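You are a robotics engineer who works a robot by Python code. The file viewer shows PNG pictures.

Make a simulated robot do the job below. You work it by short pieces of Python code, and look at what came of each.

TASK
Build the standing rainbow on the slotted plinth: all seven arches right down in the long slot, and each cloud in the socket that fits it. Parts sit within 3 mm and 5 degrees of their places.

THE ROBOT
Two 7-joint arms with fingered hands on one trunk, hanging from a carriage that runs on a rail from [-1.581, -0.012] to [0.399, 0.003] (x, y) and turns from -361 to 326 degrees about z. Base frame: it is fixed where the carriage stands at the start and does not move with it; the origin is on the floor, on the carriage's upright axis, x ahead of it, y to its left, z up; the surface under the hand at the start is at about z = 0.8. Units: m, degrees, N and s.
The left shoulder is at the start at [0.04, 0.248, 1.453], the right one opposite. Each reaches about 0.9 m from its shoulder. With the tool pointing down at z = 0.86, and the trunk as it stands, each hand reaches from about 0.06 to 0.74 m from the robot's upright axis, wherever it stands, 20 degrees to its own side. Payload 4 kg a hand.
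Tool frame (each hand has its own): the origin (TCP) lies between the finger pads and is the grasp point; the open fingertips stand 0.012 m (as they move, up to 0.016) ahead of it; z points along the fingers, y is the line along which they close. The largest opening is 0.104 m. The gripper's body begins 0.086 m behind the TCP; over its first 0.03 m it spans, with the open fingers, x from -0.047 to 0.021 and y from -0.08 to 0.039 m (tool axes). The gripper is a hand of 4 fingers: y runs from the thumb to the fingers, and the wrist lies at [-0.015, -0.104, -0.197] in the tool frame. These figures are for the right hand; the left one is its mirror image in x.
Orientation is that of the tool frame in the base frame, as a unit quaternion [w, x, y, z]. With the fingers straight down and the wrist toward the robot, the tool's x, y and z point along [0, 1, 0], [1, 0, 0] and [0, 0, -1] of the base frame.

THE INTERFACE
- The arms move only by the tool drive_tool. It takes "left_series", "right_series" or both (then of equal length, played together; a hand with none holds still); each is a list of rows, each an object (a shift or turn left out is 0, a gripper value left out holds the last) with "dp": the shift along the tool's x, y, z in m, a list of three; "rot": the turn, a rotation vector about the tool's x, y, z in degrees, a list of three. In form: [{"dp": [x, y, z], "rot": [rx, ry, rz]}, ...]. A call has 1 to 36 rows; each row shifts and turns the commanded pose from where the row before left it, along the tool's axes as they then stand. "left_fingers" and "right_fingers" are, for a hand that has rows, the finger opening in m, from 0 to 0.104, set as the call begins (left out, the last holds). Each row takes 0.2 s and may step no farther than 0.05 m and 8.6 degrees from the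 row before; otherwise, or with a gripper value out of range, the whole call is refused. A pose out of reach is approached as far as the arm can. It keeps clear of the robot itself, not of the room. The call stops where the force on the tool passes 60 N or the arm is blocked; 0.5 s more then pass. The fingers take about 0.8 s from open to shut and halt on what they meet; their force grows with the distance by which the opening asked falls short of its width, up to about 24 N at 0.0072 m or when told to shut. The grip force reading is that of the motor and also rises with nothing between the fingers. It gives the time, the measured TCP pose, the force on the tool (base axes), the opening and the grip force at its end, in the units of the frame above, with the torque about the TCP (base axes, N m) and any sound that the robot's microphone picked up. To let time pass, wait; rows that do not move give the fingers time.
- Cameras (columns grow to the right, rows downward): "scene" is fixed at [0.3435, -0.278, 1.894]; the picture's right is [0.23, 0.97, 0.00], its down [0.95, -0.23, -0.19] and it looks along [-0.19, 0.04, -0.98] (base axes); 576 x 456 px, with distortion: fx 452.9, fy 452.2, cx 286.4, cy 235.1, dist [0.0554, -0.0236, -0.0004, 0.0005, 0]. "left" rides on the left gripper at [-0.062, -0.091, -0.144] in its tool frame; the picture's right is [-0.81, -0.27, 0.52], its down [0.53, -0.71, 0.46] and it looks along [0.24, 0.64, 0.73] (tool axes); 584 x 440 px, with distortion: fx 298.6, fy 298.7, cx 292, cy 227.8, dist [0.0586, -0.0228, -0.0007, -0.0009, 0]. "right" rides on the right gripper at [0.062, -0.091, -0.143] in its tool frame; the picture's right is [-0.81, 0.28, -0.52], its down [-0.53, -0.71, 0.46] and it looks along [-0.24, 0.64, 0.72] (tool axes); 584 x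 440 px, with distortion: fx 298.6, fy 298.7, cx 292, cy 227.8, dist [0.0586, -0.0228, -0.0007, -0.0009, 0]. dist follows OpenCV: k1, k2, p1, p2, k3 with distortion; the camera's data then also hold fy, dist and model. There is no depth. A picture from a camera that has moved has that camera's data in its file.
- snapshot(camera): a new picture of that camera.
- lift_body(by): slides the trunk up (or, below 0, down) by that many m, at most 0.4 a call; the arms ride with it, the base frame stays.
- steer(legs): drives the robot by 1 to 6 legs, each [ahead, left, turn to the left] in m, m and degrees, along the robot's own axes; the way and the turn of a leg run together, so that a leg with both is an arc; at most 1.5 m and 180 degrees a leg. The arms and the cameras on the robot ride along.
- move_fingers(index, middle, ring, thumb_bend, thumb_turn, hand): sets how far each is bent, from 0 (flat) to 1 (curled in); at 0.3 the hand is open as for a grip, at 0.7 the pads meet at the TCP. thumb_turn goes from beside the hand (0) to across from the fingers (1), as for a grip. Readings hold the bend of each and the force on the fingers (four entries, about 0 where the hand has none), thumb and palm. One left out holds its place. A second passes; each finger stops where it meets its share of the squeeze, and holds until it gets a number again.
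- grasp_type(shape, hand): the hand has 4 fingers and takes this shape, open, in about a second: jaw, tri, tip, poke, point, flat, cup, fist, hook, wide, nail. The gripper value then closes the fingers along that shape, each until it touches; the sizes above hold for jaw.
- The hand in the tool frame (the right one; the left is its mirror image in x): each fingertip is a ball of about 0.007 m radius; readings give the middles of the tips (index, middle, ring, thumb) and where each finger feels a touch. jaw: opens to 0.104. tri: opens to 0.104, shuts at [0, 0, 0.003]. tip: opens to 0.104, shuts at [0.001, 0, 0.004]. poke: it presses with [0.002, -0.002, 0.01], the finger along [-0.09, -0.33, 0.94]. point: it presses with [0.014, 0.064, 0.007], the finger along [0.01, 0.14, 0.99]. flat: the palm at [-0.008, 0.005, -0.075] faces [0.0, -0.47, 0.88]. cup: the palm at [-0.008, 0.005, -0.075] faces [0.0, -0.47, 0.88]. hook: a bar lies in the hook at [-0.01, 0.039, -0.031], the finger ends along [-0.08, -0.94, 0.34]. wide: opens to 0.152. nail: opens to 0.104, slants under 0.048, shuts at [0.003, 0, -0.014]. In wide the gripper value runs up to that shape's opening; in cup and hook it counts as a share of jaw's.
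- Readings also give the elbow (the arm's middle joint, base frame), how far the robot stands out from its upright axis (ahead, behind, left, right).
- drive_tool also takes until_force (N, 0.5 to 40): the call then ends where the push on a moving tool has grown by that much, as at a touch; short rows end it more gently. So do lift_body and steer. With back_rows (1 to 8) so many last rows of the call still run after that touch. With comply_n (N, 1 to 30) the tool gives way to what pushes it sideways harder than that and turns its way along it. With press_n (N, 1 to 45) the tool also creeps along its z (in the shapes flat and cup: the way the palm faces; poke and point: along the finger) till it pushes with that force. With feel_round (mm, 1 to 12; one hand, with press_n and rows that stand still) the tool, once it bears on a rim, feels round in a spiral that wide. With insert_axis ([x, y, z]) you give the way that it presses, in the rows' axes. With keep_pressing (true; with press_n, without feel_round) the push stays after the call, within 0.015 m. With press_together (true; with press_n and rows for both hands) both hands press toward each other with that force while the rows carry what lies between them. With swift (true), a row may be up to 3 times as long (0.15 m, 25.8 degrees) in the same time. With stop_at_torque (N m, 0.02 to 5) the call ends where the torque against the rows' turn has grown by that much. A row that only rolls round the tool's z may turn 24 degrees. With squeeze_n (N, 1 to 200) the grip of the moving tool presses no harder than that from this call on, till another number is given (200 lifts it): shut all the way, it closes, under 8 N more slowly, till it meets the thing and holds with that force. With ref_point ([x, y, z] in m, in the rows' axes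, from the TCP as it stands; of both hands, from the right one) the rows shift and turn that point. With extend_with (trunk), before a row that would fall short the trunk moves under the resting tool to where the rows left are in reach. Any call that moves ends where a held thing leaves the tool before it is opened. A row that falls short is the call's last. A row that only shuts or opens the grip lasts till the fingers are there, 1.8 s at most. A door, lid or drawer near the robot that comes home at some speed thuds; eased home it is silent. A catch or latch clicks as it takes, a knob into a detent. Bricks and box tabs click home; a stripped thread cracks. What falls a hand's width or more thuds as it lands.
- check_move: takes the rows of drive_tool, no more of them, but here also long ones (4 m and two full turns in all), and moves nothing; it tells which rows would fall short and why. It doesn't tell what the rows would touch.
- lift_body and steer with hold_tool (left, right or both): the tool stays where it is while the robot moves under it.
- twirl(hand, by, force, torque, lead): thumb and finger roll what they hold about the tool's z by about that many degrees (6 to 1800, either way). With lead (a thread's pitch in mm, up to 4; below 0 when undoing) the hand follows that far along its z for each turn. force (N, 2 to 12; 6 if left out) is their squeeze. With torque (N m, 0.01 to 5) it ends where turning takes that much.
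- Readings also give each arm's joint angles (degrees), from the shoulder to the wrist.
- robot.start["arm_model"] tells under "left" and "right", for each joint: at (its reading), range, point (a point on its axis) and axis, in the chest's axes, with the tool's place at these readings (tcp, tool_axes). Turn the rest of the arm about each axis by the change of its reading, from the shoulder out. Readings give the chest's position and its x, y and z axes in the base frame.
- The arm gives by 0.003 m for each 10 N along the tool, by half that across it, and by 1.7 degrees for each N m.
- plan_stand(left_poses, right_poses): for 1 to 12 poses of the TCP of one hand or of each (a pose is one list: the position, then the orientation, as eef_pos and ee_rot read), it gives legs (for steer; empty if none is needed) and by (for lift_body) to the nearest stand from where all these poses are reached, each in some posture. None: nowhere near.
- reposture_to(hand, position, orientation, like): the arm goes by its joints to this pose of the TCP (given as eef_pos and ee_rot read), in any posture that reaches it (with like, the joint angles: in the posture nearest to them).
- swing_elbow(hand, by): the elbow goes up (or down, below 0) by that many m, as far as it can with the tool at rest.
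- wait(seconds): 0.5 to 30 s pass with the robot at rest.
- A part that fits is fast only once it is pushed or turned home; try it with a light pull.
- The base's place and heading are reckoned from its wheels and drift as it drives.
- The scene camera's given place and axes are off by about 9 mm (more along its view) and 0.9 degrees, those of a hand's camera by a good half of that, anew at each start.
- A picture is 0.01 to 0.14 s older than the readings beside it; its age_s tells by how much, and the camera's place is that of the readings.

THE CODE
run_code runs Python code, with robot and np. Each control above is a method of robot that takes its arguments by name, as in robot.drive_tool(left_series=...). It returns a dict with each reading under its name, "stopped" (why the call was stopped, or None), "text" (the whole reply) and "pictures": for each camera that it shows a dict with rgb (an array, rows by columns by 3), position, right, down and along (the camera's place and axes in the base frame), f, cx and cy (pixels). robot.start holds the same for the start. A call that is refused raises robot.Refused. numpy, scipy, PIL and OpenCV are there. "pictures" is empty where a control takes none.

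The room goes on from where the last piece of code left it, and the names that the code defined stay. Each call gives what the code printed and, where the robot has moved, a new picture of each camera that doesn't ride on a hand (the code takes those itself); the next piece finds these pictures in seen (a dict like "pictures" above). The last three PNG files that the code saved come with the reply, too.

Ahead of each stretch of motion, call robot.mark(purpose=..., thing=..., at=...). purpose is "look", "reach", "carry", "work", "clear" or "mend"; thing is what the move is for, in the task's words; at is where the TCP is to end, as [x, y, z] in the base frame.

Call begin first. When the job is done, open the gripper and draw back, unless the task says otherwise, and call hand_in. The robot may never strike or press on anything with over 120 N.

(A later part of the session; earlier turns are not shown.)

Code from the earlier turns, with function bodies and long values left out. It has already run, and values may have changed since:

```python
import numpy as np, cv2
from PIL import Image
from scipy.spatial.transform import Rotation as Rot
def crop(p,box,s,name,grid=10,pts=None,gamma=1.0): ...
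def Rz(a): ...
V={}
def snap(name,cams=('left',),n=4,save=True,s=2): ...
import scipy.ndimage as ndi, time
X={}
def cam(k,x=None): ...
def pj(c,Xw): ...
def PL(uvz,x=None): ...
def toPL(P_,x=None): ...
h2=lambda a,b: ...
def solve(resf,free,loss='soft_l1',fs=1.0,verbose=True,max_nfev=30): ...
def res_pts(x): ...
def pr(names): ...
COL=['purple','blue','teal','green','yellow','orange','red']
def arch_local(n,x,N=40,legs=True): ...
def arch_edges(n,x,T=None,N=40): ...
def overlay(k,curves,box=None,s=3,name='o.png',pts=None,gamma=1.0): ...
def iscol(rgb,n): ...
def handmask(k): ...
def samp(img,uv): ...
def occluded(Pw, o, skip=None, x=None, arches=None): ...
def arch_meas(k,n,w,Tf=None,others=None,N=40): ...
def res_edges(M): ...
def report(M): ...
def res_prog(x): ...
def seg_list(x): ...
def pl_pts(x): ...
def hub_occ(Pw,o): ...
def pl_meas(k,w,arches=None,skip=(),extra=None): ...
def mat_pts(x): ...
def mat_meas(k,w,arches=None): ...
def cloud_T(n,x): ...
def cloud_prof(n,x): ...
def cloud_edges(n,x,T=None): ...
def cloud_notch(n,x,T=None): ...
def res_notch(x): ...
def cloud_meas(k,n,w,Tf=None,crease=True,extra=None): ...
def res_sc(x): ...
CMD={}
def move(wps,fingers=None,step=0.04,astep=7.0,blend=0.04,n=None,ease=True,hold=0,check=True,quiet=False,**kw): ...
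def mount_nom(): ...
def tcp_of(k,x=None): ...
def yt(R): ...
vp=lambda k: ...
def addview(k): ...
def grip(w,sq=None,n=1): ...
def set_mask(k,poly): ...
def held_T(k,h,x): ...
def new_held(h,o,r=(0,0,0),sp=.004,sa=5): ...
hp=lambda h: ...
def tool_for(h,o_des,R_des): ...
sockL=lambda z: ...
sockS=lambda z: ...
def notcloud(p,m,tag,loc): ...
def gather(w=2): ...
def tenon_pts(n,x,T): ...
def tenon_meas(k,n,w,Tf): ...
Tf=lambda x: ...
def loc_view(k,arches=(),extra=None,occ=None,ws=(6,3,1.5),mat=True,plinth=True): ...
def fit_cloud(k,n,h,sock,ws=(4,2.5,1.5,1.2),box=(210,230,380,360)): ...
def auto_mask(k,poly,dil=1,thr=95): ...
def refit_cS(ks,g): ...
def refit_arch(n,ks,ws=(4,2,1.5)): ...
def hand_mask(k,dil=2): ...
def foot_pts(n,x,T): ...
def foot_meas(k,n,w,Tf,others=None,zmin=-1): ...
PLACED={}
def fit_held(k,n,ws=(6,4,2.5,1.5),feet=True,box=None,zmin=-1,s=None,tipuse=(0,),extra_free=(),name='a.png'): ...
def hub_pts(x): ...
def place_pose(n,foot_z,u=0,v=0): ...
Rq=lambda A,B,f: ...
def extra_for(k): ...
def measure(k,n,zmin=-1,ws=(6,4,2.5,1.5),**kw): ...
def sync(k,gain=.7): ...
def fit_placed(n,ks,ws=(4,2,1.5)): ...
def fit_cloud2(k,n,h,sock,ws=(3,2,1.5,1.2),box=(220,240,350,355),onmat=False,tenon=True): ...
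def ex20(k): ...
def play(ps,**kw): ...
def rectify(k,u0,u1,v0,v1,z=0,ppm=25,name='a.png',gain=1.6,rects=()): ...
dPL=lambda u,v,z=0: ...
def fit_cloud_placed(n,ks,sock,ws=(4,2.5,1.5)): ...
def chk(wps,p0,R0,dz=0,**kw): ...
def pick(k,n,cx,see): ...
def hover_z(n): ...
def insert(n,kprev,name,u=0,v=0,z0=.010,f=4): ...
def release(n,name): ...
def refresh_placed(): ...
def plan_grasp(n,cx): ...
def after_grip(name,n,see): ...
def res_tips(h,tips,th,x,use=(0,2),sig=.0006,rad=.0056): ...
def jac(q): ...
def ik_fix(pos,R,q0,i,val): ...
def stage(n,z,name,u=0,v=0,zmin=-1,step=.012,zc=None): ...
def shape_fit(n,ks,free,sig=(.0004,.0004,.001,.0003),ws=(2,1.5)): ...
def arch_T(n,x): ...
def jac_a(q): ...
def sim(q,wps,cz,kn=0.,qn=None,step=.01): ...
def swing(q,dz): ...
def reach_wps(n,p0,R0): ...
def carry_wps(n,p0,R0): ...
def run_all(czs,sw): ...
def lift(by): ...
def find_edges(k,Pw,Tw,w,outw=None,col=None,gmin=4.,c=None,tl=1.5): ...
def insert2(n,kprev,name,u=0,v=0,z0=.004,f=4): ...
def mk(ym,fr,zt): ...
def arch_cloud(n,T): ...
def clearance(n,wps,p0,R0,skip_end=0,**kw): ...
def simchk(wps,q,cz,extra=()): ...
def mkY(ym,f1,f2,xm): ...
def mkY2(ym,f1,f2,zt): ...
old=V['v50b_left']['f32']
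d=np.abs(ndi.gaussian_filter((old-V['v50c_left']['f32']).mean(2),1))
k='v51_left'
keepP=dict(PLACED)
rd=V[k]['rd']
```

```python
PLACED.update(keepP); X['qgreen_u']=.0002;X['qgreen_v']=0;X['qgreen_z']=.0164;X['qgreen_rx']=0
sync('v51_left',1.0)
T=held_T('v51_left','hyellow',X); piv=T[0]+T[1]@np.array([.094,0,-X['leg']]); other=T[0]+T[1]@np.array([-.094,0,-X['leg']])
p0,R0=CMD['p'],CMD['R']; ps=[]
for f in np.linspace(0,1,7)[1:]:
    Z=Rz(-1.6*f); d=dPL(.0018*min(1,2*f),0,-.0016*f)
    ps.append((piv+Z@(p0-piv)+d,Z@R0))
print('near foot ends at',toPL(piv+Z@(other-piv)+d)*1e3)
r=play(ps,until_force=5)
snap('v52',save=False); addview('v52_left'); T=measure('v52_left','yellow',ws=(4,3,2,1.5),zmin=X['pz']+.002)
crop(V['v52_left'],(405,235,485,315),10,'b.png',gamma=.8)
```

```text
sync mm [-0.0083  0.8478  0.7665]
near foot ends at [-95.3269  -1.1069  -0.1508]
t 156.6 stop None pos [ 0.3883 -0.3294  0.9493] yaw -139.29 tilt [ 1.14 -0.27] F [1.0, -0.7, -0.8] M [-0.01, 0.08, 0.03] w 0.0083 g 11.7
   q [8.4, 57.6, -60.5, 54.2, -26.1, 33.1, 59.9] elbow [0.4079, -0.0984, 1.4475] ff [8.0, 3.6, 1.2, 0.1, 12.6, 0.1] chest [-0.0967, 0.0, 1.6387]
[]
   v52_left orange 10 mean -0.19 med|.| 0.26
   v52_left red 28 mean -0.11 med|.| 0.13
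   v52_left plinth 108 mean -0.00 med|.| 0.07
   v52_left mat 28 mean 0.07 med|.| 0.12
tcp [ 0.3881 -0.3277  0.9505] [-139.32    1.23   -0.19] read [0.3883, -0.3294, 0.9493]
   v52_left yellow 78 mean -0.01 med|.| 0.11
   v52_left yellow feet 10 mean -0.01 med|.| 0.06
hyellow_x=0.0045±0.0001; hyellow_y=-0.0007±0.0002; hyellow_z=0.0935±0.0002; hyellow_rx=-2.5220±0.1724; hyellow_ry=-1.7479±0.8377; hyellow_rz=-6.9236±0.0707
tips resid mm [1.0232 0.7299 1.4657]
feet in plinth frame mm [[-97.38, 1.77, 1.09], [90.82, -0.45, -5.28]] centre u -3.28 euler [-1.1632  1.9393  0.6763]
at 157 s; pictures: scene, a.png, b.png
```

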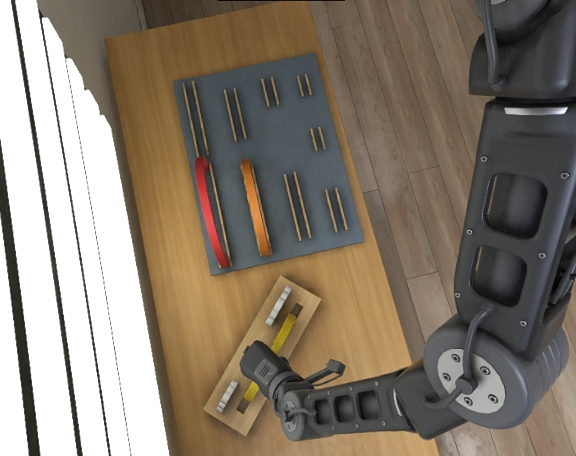

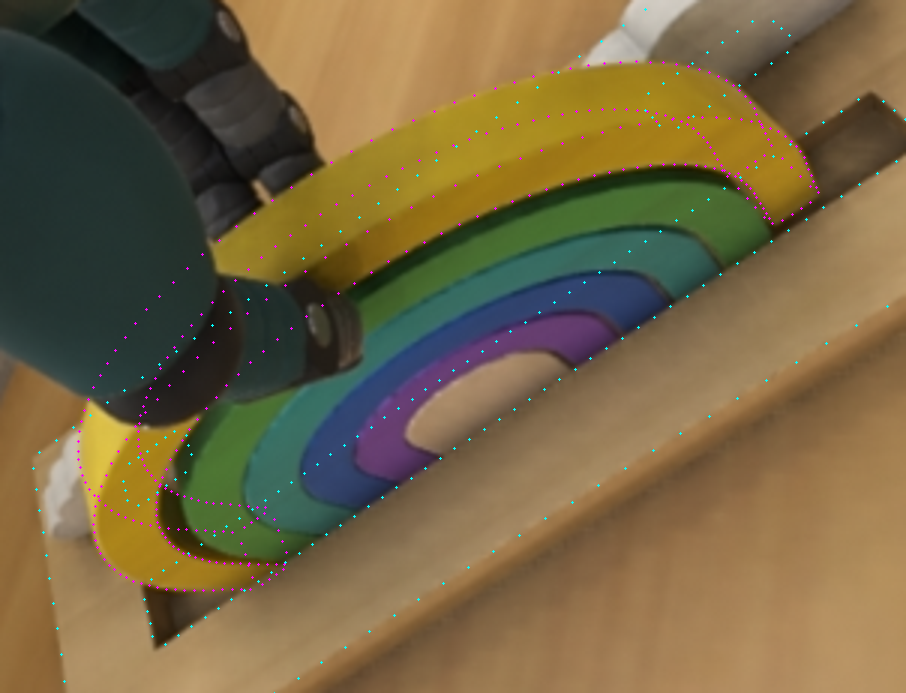

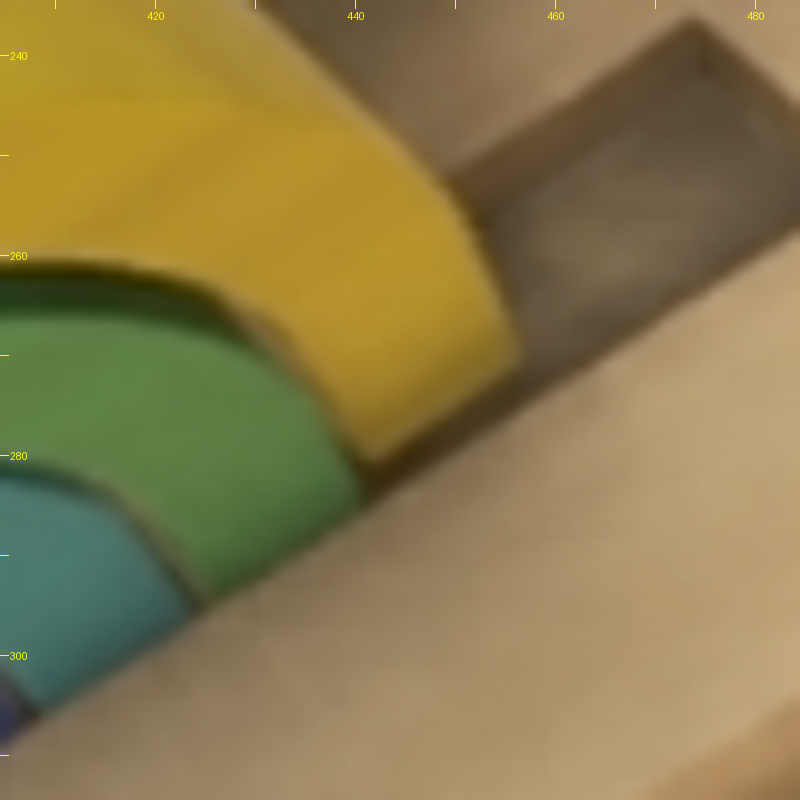

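```python
sync('v52_left',1.0)
T=held_T('v52_left','hyellow',X); piv=T[0]+T[1]@np.array([.094,0,-X['leg']]); other=T[0]+T[1]@np.array([-.094,0,-X['leg']])
p0,R0=CMD['p'],CMD['R']; ps=[]; Yax=Rz(X['pa'])[:,1]
for f in np.linspace(0,1,6)[1:]:
    Z=Rz(-1.15*f); Ry=Rot.from_rotvec(np.radians(-1.0*f)*Yax).as_matrix()
    tr=lambda P_:piv+Z@(p0+Ry@(P_-p0)-piv)
    ps.append((tr(p0),Z@Ry@R0))
print('feet end at',toPL(tr(other))*1e3,toPL(tr(piv))*1e3)
r=play(ps,until_force=5)
snap('v53',save=False); addview('v53_left'); T=measure('v53_left','yellow',ws=(4,3,2,1.5),zmin=X['pz']+.002)
crop(V['v53_left'],(405,235,485,315),10,'b.png',gamma=.8)
```

```text
sync mm [-0.7376 -0.0604  0.3777]
feet end at [-95.1556  -1.9614  -0.4762] [92.8127 -0.4062 -3.5582]
t 158.0 stop None pos [ 0.3899 -0.3262  0.9502] yaw -140.65 tilt [1.56 1.16] F [0.0, -0.6, -1.0] M [-0.02, 0.03, 0.0] w 0.0089 g 11.8
   q [8.0, 57.9, -60.3, 54.9, -26.5, 32.5, 58.3] elbow [0.4096, -0.0954, 1.4458] ff [8.3, 3.9, 0.7, 0.0, 12.4, 0.1] chest [-0.0968, -0.0001, 1.6387]
[]
   v53_left orange 14 mean -0.31 med|.| 0.27
   v53_left red 28 mean -0.13 med|.| 0.18
   v53_left plinth 106 mean 0.00 med|.| 0.09
   v53_left mat 27 mean 0.07 med|.| 0.10
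tcp [ 0.39   -0.3265  0.9505] [-140.8     1.57    1.09] read [0.3899, -0.3262, 0.9502]
   v53_left yellow 84 mean -0.04 med|.| 0.11
   v53_left yellow feet 11 mean 0.07 med|.| 0.06
hyellow_x=0.0031±0.0001; hyellow_y=0.0004±0.0002; hyellow_z=0.0936±0.0002; hyellow_rx=-3.0619±0.1670; hyellow_ry=-2.9037±0.8223; hyellow_rz=-7.5834±0.0686
tips resid mm [0.9712 1.1119 1.9271]
feet in plinth frame mm [[-96.06, -1.0, 0.91], [92.17, -0.42, -5.05]] centre u -1.94 euler [-1.4497  1.8125 -0.1785]
at 158 s; pictures: scene, a.png, b.png
```

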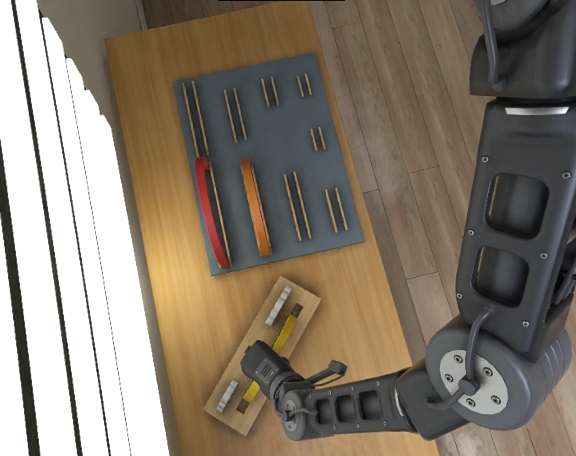

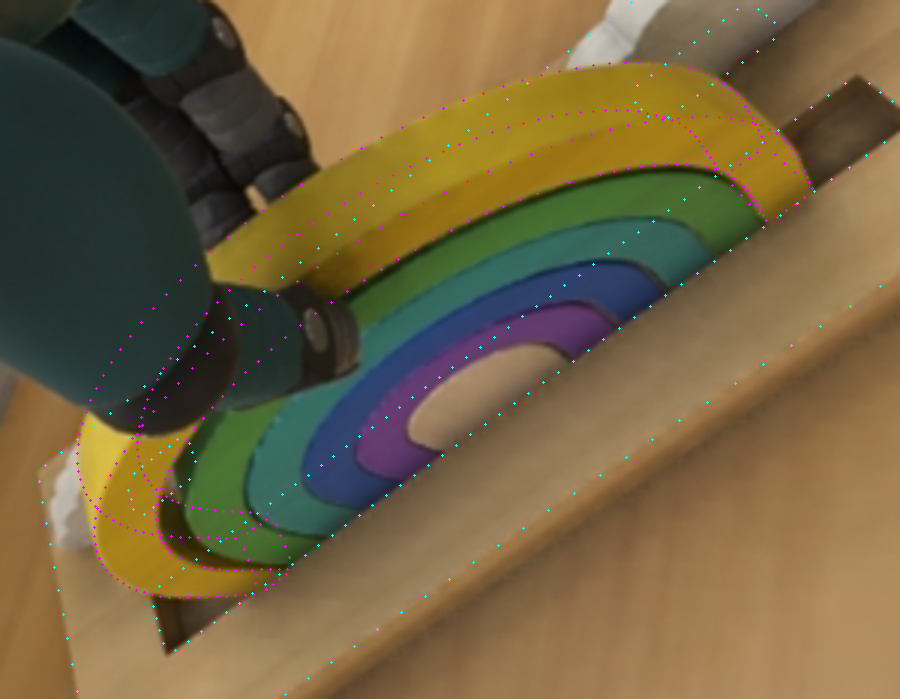

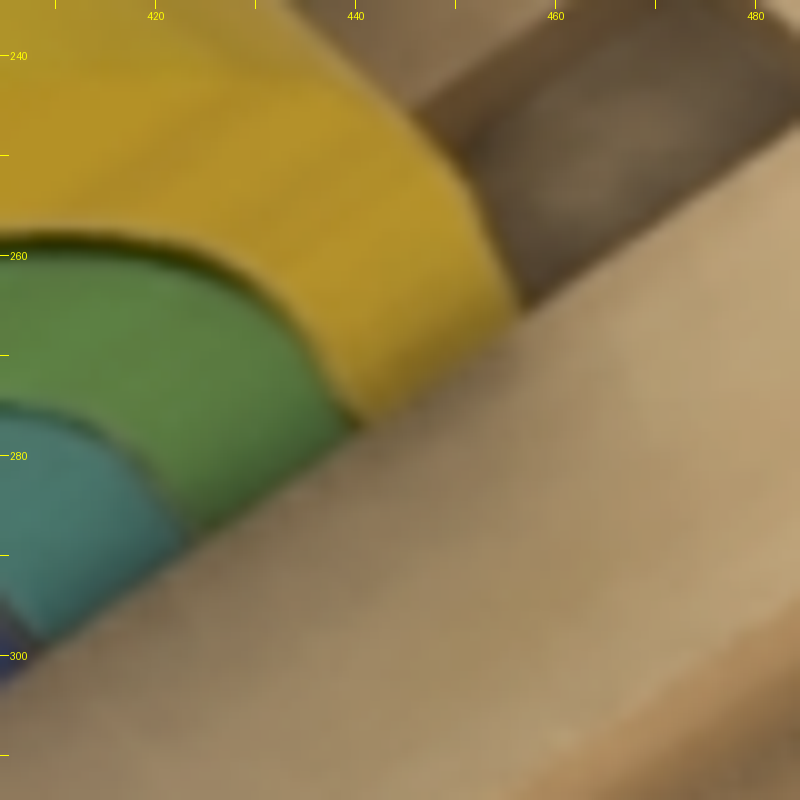

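```python
def front(k,name,v=-.0086,ppm=4.5,u0=-.14,u1=.14,z0=-.012,z1=.15,rings=True,gam=.8):
    from PIL import ImageDraw
    us=np.arange(u1,u0,-.001/ppm); zs=np.arange(z1,z0,-.001/ppm); U,Z=np.meshgrid(us,zs)
    q=pj(cam(k),PL(np.c_[U.ravel(),np.full(U.size,v),Z.ravel()])).astype(np.float32)
    a=cv2.remap(V[k]['f32'],q[:,0].reshape(U.shape),q[:,1].reshape(U.shape),cv2.INTER_CUBIC)
    im=Image.fromarray((255*(np.clip(a,0,255)/255)**gam).astype(np.uint8)); d=ImageDraw.Draw(im)
    if rings:
        for n in COL:
            rr=X[n+'_Ri']-.0008
            for t in np.linspace(0,np.pi,13):
                x,y=(u1-rr*np.cos(t))*1e3*ppm,(z1-.0162-rr*np.sin(t))*1e3*ppm; d.ellipse([x-1.5,y-1.5,x+1.5,y+1.5],fill=(255,255,255))
            for s in(-1,1):
                x,y=(u1-rr*s)*1e3*ppm,(z1-.006)*1e3*ppm; d.ellipse([x-1.5,y-1.5,x+1.5,y+1.5],fill=(255,255,255))
    im.save(name)
front('v50_left','a.png',u0=-.115,u1=.115,z1=.1,ppm=5); front('v52_left','b.png',u0=-.115,u1=.115,z1=.1,ppm=5); front('v53_left','c.png',u0=-.115,u1=.115,z1=.1,ppm=5)
```

```text
at 158 s; pictures: a.png, b.png, c.png
```

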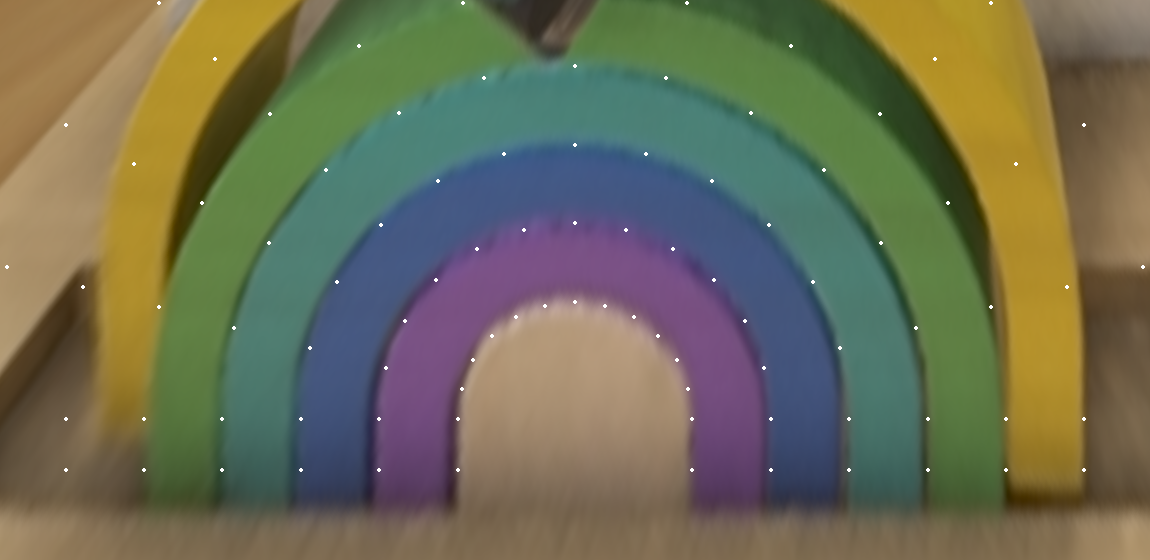

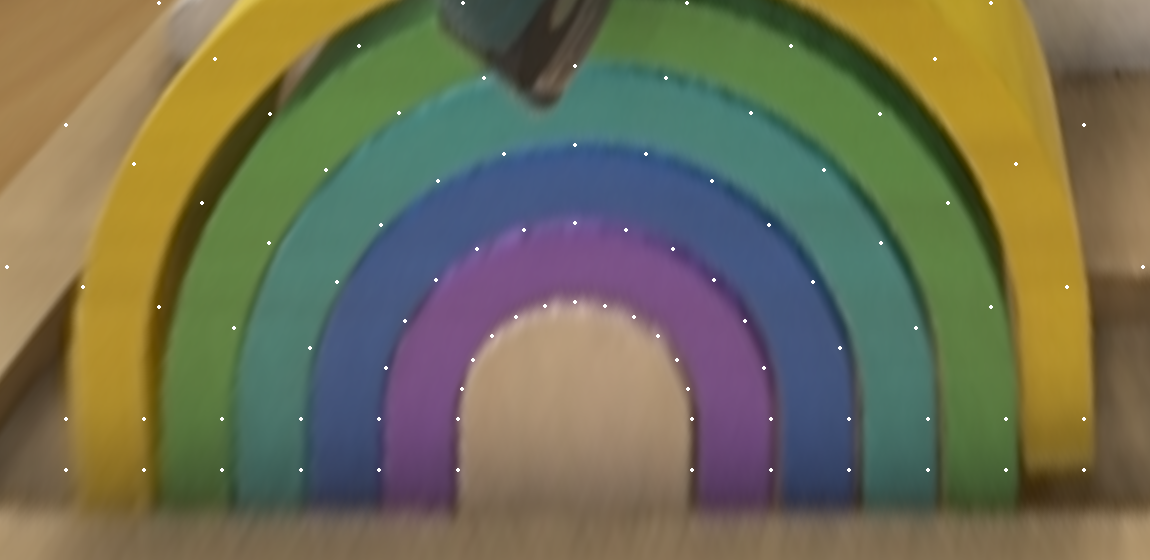

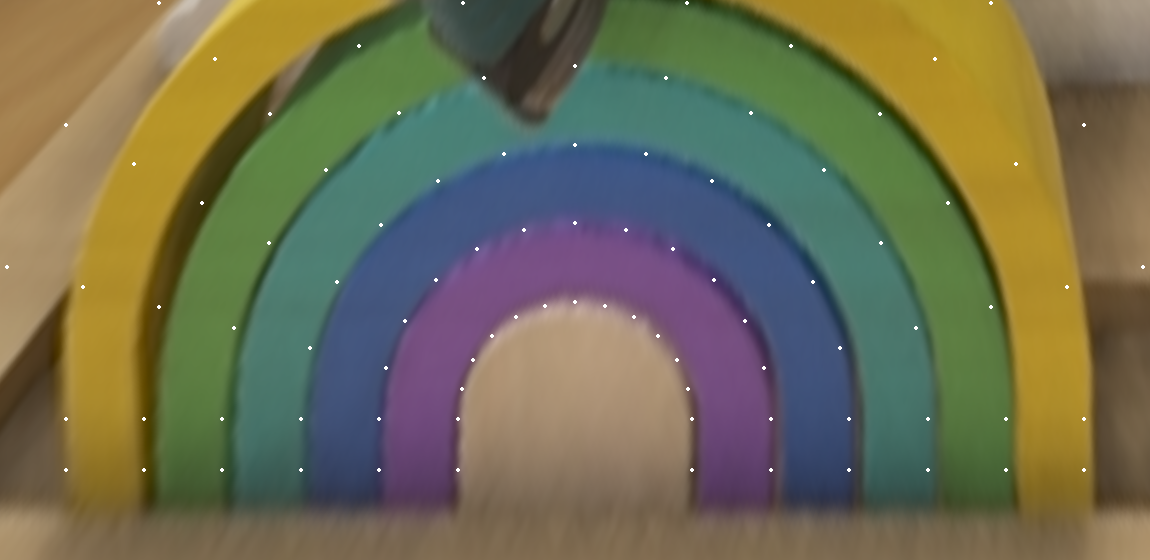

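```python
a,us,vs=rectify('v53_left',-.125,-.06,-.018,.004,ppm=16,gain=1.2,rects=[(-X['sl'],0,-X['sw'],X['sw'])])
def edge_v(u0,u1,ch):
    j=(us>u0)&(us<u1); pf=ch(a[:,j].mean(1)); s=(vs<-.006)&(vs>-.013); g=np.abs(np.gradient(ndi.gaussian_filter1d(pf,4)))[s]; return vs[s][g.argmax()]*1e3
print('slot rim',edge_v(-.12,-.108,lambda c:c[:,0]),'yellow a',edge_v(-.101,-.097,lambda c:c[:,2]),'yellow b',edge_v(-.095,-.091,lambda c:c[:,2]),'green',edge_v(-.085,-.076,lambda c:c[:,0]),'teal',edge_v(-.069,-.062,lambda c:c[:,0]))
```

```text
slot rim -9.375000000000012 yellow a -9.437500000000012 yellow b -10.187500000000012 green -9.562500000000012 teal -9.437500000000012
at 158 s; pictures: a.png
```

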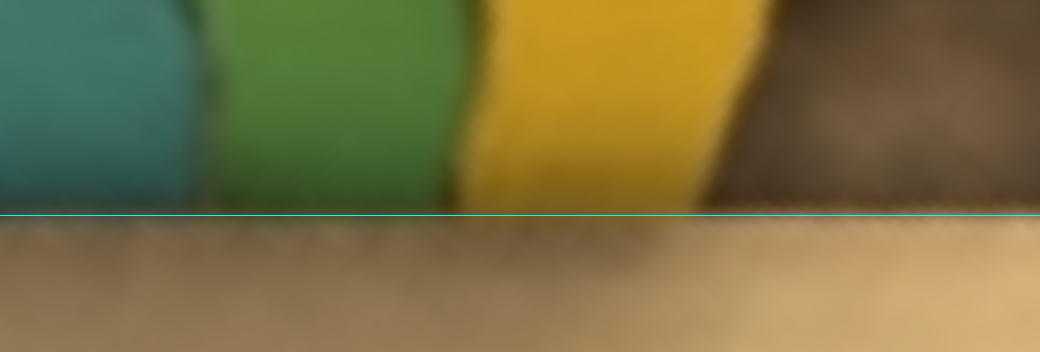

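```python
sync('v53_left',1.0)
T=held_T('v53_left','hyellow',X); piv=T[0]+T[1]@np.array([.094,0,-X['leg']])
p0,R0=CMD['p'],CMD['R']; ps=[]
for f in np.linspace(0,1,6)[1:]:
    Z=Rz(.35*min(1,1.5*f)); ps.append((piv+Z@(p0-piv)+dPL(.0015*f,0,-.003*f),Z@R0))
r=play(ps,until_force=3)
snap('v54',save=False); addview('v54_left'); T=measure('v54_left','yellow',ws=(4,3,2,1.5),zmin=X['pz']+.002)
front('v54_left','c.png',u0=-.115,u1=.115,z1=.1,ppm=5)
```

```text
sync mm [ 0.6427 -0.3042  0.0009]
t 159.3 stop None pos [ 0.3888 -0.328   0.9477] yaw -140.30 tilt [1.36 1.01] F [-1.3, 0.7, 1.7] M [0.01, 0.07, -0.03] w 0.0091 g 12.3
   q [8.0, 57.2, -60.0, 53.9, -26.2, 32.7, 58.0] elbow [0.4052, -0.0965, 1.446] ff [7.5, 6.6, 1.4, 0.0, 13.1, 0.0] chest [-0.0968, 0.0, 1.6388]
[]
   v54_left orange 13 mean -0.31 med|.| 0.27
   v54_left red 28 mean -0.16 med|.| 0.22
   v54_left plinth 108 mean 0.00 med|.| 0.09
   v54_left mat 27 mean 0.08 med|.| 0.07
tcp [ 0.3899 -0.3269  0.9477] [-140.32    1.41    1.04] read [0.3888, -0.328, 0.9477]
   v54_left yellow 82 mean -0.03 med|.| 0.10
   v54_left yellow feet 9 mean 0.00 med|.| 0.12
hyellow_x=0.0034±0.0001; hyellow_y=0.0001±0.0002; hyellow_z=0.0935±0.0002; hyellow_rx=-3.0431±0.1798; hyellow_ry=-3.1401±1.0192; hyellow_rz=-7.2443±0.0708
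tips resid mm [0.3876 0.4781 0.7963]
feet in plinth frame mm [[-95.8, -0.39, -1.41], [92.39, -0.24, -8.37]] centre u -1.71 euler [-1.573   2.1169 -0.0451]
at 159 s; pictures: scene, a.png, c.png
```

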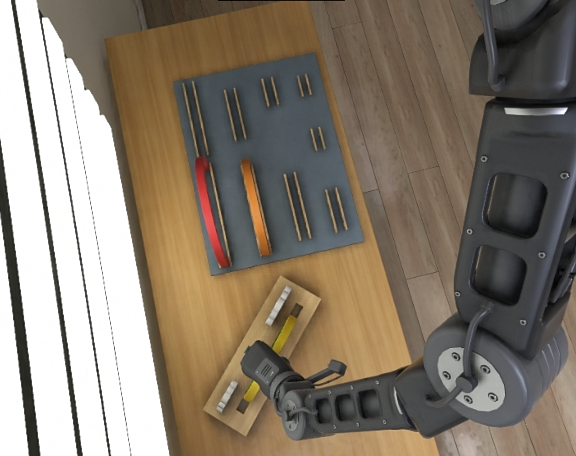

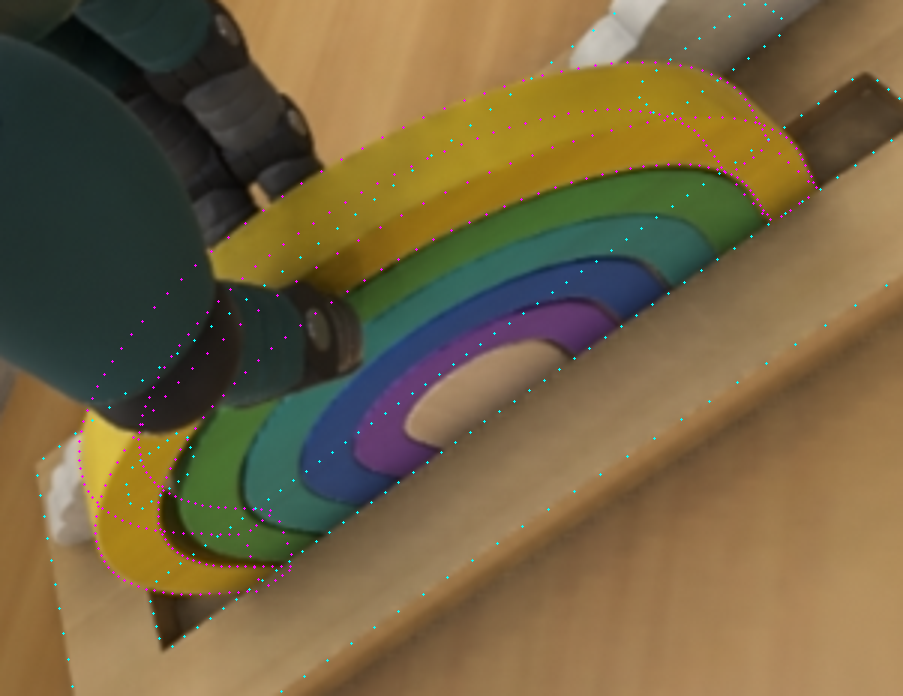

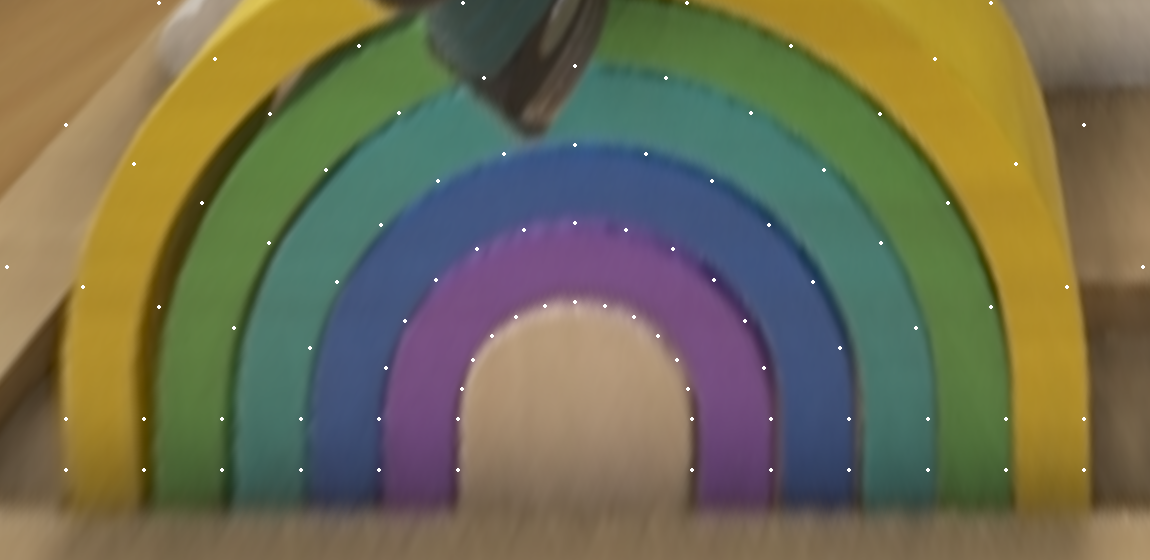

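```python
sync('v54_left',.7)
p0,R0=CMD['p'],CMD['R']; ps=[]
for f in np.linspace(0,1,9)[1:]:
    Ry=Rot.from_rotvec(np.radians(-1.6*min(1,1.3*f))*Yax).as_matrix(); ps.append((p0+dPL(0,0,-.0095*f),Ry@R0))
r=play(ps,until_force=6)
snap('v55',save=False); addview('v55_left'); T=measure('v55_left','yellow',ws=(4,3,2,1.5),zmin=X['pz']+.002)
front('v55_left','c.png',u0=-.115,u1=.115,z1=.1,ppm=5)
```

```text
sync mm [-0.7894  1.1018  0.1164]
t 160.7 stop stopped in row 4 (left hand): the force on the tool changed by as much as was asked; the commanded pose now lies on the row's line, as far along as the tool got pos [ 0.3917 -0.3283  0.9459] yaw -140.40 tilt [1.35 1.52] F [-0.7, 0.0, 2.9] M [-0.04, 0.06, 0.0] w 0.0097 g 12.0
   q [7.9, 57.0, -59.7, 53.7, -26.1, 32.6, 57.4] elbow [0.4078, -0.0933, 1.4441] ff [7.3, 8.1, 0.9, 0.0, 12.7, 0.0] chest [-0.0967, -0.0001, 1.6387]
[]
   v55_left orange 14 mean -0.34 med|.| 0.32
   v55_left red 26 mean -0.13 med|.| 0.18
   v55_left plinth 109 mean 0.00 med|.| 0.08
   v55_left mat 27 mean 0.05 med|.| 0.08
tcp [ 0.3909 -0.328   0.947 ] [-140.35    1.34    1.5 ] read [0.3917, -0.3283, 0.9459]
   v55_left yellow 84 mean -0.03 med|.| 0.12
   v55_left yellow feet 8 mean -0.02 med|.| 0.07
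hyellow_x=0.0015±0.0001; hyellow_y=-0.0001±0.0002; hyellow_z=0.0936±0.0002; hyellow_rx=-3.0347±0.1837; hyellow_ry=-3.9196±1.0201; hyellow_rz=-7.2302±0.0699
tips resid mm [0.4245 0.8611 1.01  ]
feet in plinth frame mm [[-95.6, -0.51, -1.65], [92.55, -0.16, -9.66]] centre u -1.52 euler [-1.637   2.44   -0.1085]
at 161 s; pictures: scene, a.png, c.png
```

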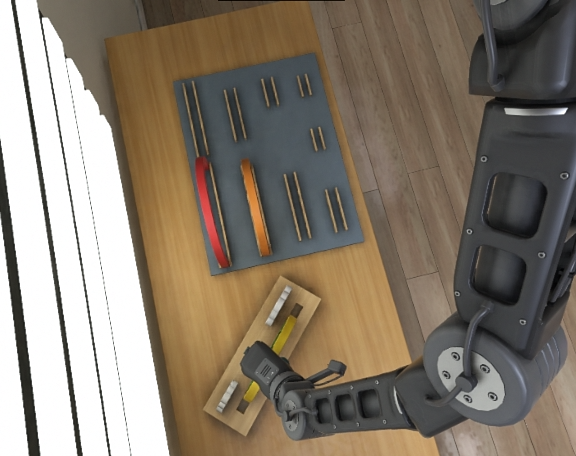

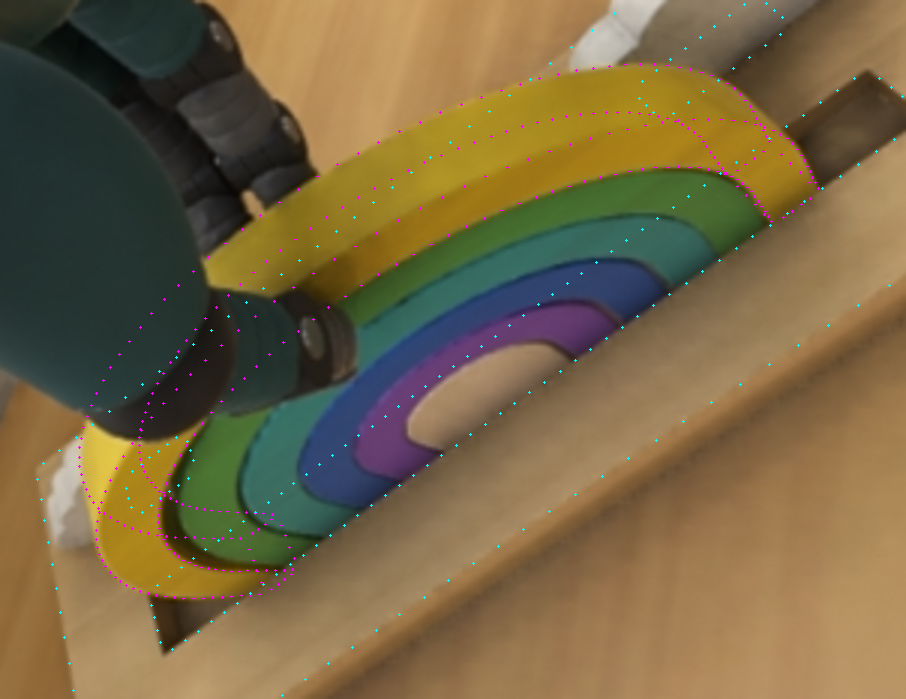

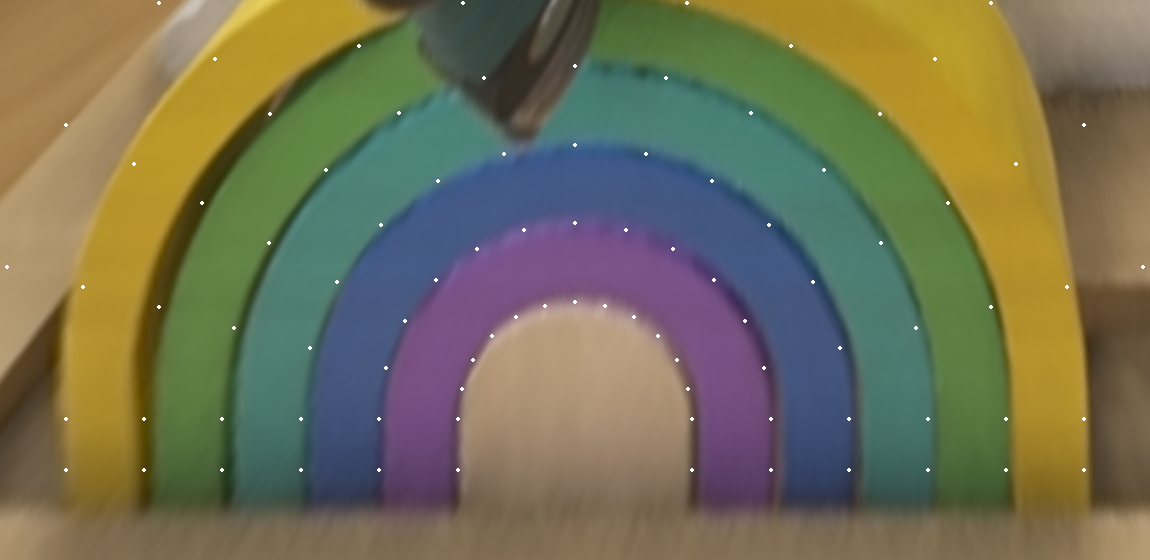

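```python
for k in('v53_left','v54_left','v55_left'):
    rd=V[k]['rd']; p,R=tcp_of(k); print(k,rd['left_finger forces'],'tcp',toPL(p)*1e3)
    for nm,a in(('tips',rd['left_fingertips']),('touch',rd['left_touch'])):
        w=toPL(np.array(a)@R.T+p)*1e3; print('   ',nm,w.round(1).tolist(),'radius',np.hypot(w[:,0],w[:,2]-16.2).round(1))
T=held_T('v55_left','hyellow',X); print('crown',toPL(T[0]+T[1]@[0,0,.094])*1e3,'green Ro',X['green_Ro'])
```

```text
v53_left [8.3, 3.9, 0.7, 0.0, 12.4, 0.1] tcp [ -6.1884   0.12   119.1083]
    tips [[-13.5, 9.2, 115.3], [3.8, 9.5, 115.1], [19.2, 11.1, 118.6], [-4.5, -17.3, 116.3]] radius [100.   99.  104.2 100.2]
    touch [[-12.4, 4.8, 114.7], [5.3, 5.4, 115.7], [20.1, 4.8, 118.8], [-4.4, -12.6, 116.6]] radius [ 99.2  99.7 104.5 100.5]
v54_left [7.5, 6.6, 1.4, 0.0, 13.1, 0.0] tcp [ -6.0123   0.4539 116.2248]
    tips [[-13.3, 9.6, 112.5], [4.1, 9.8, 112.2], [20.6, 10.4, 115.0], [-2.9, -18.6, 114.3]] radius [ 97.2  96.1 100.9  98.2]
    touch [[-12.0, 4.6, 111.8], [3.0, 5.8, 109.0], [21.0, 4.6, 115.1], [-3.8, -13.9, 113.2]] radius [ 96.4  92.8 101.1  97.1]
v55_left [7.3, 8.1, 0.9, 0.0, 12.7, 0.0] tcp [ -4.5545   0.6728 115.5189]
    tips [[-11.6, 9.2, 111.5], [5.5, 10.0, 111.6], [22.6, 10.3, 114.4], [-1.5, -18.3, 113.6]] radius [ 96.   95.6 100.8  97.4]
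    touch [[-11.3, 4.7, 110.5], [4.9, 6.1, 108.8], [22.2, 4.8, 114.8], [-1.9, -12.8, 112.8]] radius [ 95.   92.7 101.1  96.6]
crown [  3.6611  -3.8023 115.8846] green Ro 0.085492551072571
at 161 s; pictures: none, as the robot has not moved
```

```python
p0,R0=CMD['p'],CMD['R']
ps=[(p0+dPL(0,v,z),R0) for v,z in[(.0015,.0005),(.003,.0005),(.0042,0),(.0045,-.0012),(.0045,-.0026),(.0045,-.004),(.0045,-.0055),(.0045,-.007),(.0045,-.0085),(.0045,-.010)]]
r=play(ps,until_force=5)
snap('v56',save=False); addview('v56_left'); T=measure('v56_left','yellow',ws=(4,3,2,1.5),zmin=X['pz']+.002)
print('ring centre',toPL(T[0])*1e3,'crown',toPL(T[0]+T[1]@[0,0,.094])*1e3)
front('v56_left','c.png',u0=-.115,u1=.115,z1=.1,ppm=5)
```

```text
t 163.1 stop stopped in row 10 (left hand): the force on the tool changed by as much as was asked; the commanded pose now lies on the row's line, as far along as the tool got pos [ 0.389  -0.3302  0.9409] yaw -140.28 tilt [1.75 1.84] F [-1.0, 0.9, 1.3] M [0.04, 0.0, 0.01] w 0.0092 g 12.1
   q [8.4, 55.9, -60.0, 52.7, -26.5, 32.0, 57.3] elbow [0.4015, -0.094, 1.4385] ff [7.5, 3.4, 1.6, 0.1, 12.8, 0.0] chest [-0.0967, 0.0, 1.6387]
[]
   v56_left orange 11 mean -0.29 med|.| 0.33
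   v56_left red 26 mean -0.13 med|.| 0.18
   v56_left plinth 108 mean 0.01 med|.| 0.08
   v56_left mat 25 mean 0.03 med|.| 0.07
tcp [ 0.388  -0.3301  0.9414] [-140.29    1.71    1.93] read [0.389, -0.3302, 0.9409]
   v56_left yellow 87 mean 0.00 med|.| 0.11
   v56_left yellow feet 7 mean 0.02 med|.| 0.04
hyellow_x=0.0042±0.0001; hyellow_y=-0.0023±0.0002; hyellow_z=0.0934±0.0002; hyellow_rx=-1.4993±0.1911; hyellow_ry=-2.8741±1.3050; hyellow_rz=-7.0801±0.0711
tips resid mm [0.8313 0.6045 1.2122]
feet in plinth frame mm [[-91.86, -0.29, -9.46], [96.44, 0.23, -12.2]] centre u 2.29 euler [ 0.1384  0.8335 -0.1598]
ring centre [ 2.6886  0.0378 16.87  ] crown [  4.0553   0.2686 110.8598]
at 163 s; pictures: scene, a.png, c.png
```

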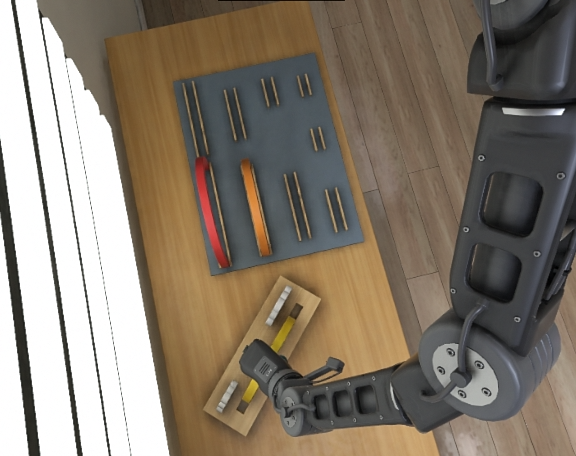

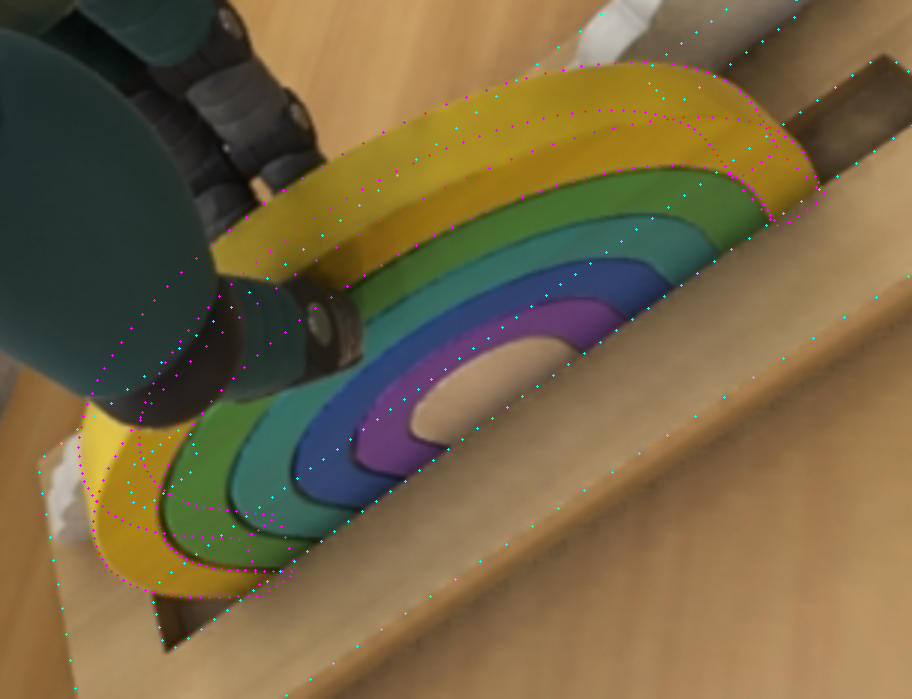

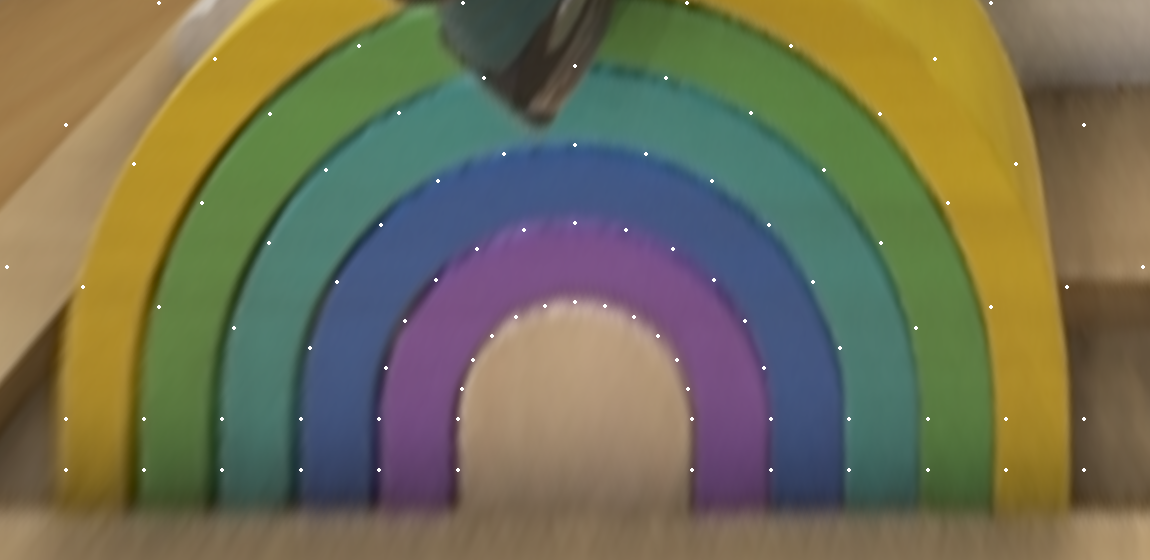

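```python
p0,R0=CMD['p'],CMD['R']
ps=[(p0+dPL(-.0036*f,0,-.0004*f),R0) for f in np.linspace(0,1,5)[1:]]
r=play(ps,until_force=6)
snap('v57',save=False); addview('v57_left'); T=measure('v57_left','yellow',ws=(4,3,2,1.5),zmin=X['pz']+.002)
print('ring centre',toPL(T[0])*1e3,'crown',toPL(T[0]+T[1]@[0,0,.094])*1e3)
front('v57_left','c.png',u0=-.115,u1=.115,z1=.1,ppm=5)
```

```text
t 164.8 stop None pos [ 0.3855 -0.3283  0.9413] yaw -140.18 tilt [1.64 1.89] F [0.9, 0.4, 1.6] M [-0.02, -0.01, 0.0] w 0.0091 g 11.9
   q [7.7, 56.3, -59.8, 53.7, -26.2, 31.3, 57.1] elbow [0.4039, -0.0963, 1.441] ff [7.7, 3.2, 1.7, 0.1, 12.6, 0.0] chest [-0.0966, -0.0001, 1.6388]
[]
   v57_left orange 11 mean -0.23 med|.| 0.38
   v57_left red 26 mean -0.18 med|.| 0.13
   v57_left plinth 108 mean 0.01 med|.| 0.08
   v57_left mat 25 mean 0.08 med|.| 0.11
tcp [ 0.3859 -0.3275  0.9415] [-140.3     1.7     1.92] read [0.3855, -0.3283, 0.9413]
   v57_left yellow 87 mean -0.01 med|.| 0.14
   v57_left yellow feet 6 mean -0.01 med|.| 0.06
hyellow_x=0.0046±0.0001; hyellow_y=-0.0021±0.0002; hyellow_z=0.0934±0.0002; hyellow_rx=-1.5309±0.2001; hyellow_ry=-2.1646±1.6879; hyellow_rz=-6.9847±0.0714
tips resid mm [0.7168 0.4742 0.918 ]
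feet in plinth frame mm [[-94.49, -0.66, -10.52], [93.83, 0.24, -10.98]] centre u -0.33 euler [ 0.0602  0.1409 -0.2731]
ring centre [-0.2599 -0.1775 16.9527] crown [ -0.0292  -0.0776 110.9524]
at 165 s; pictures: scene, a.png, c.png
```

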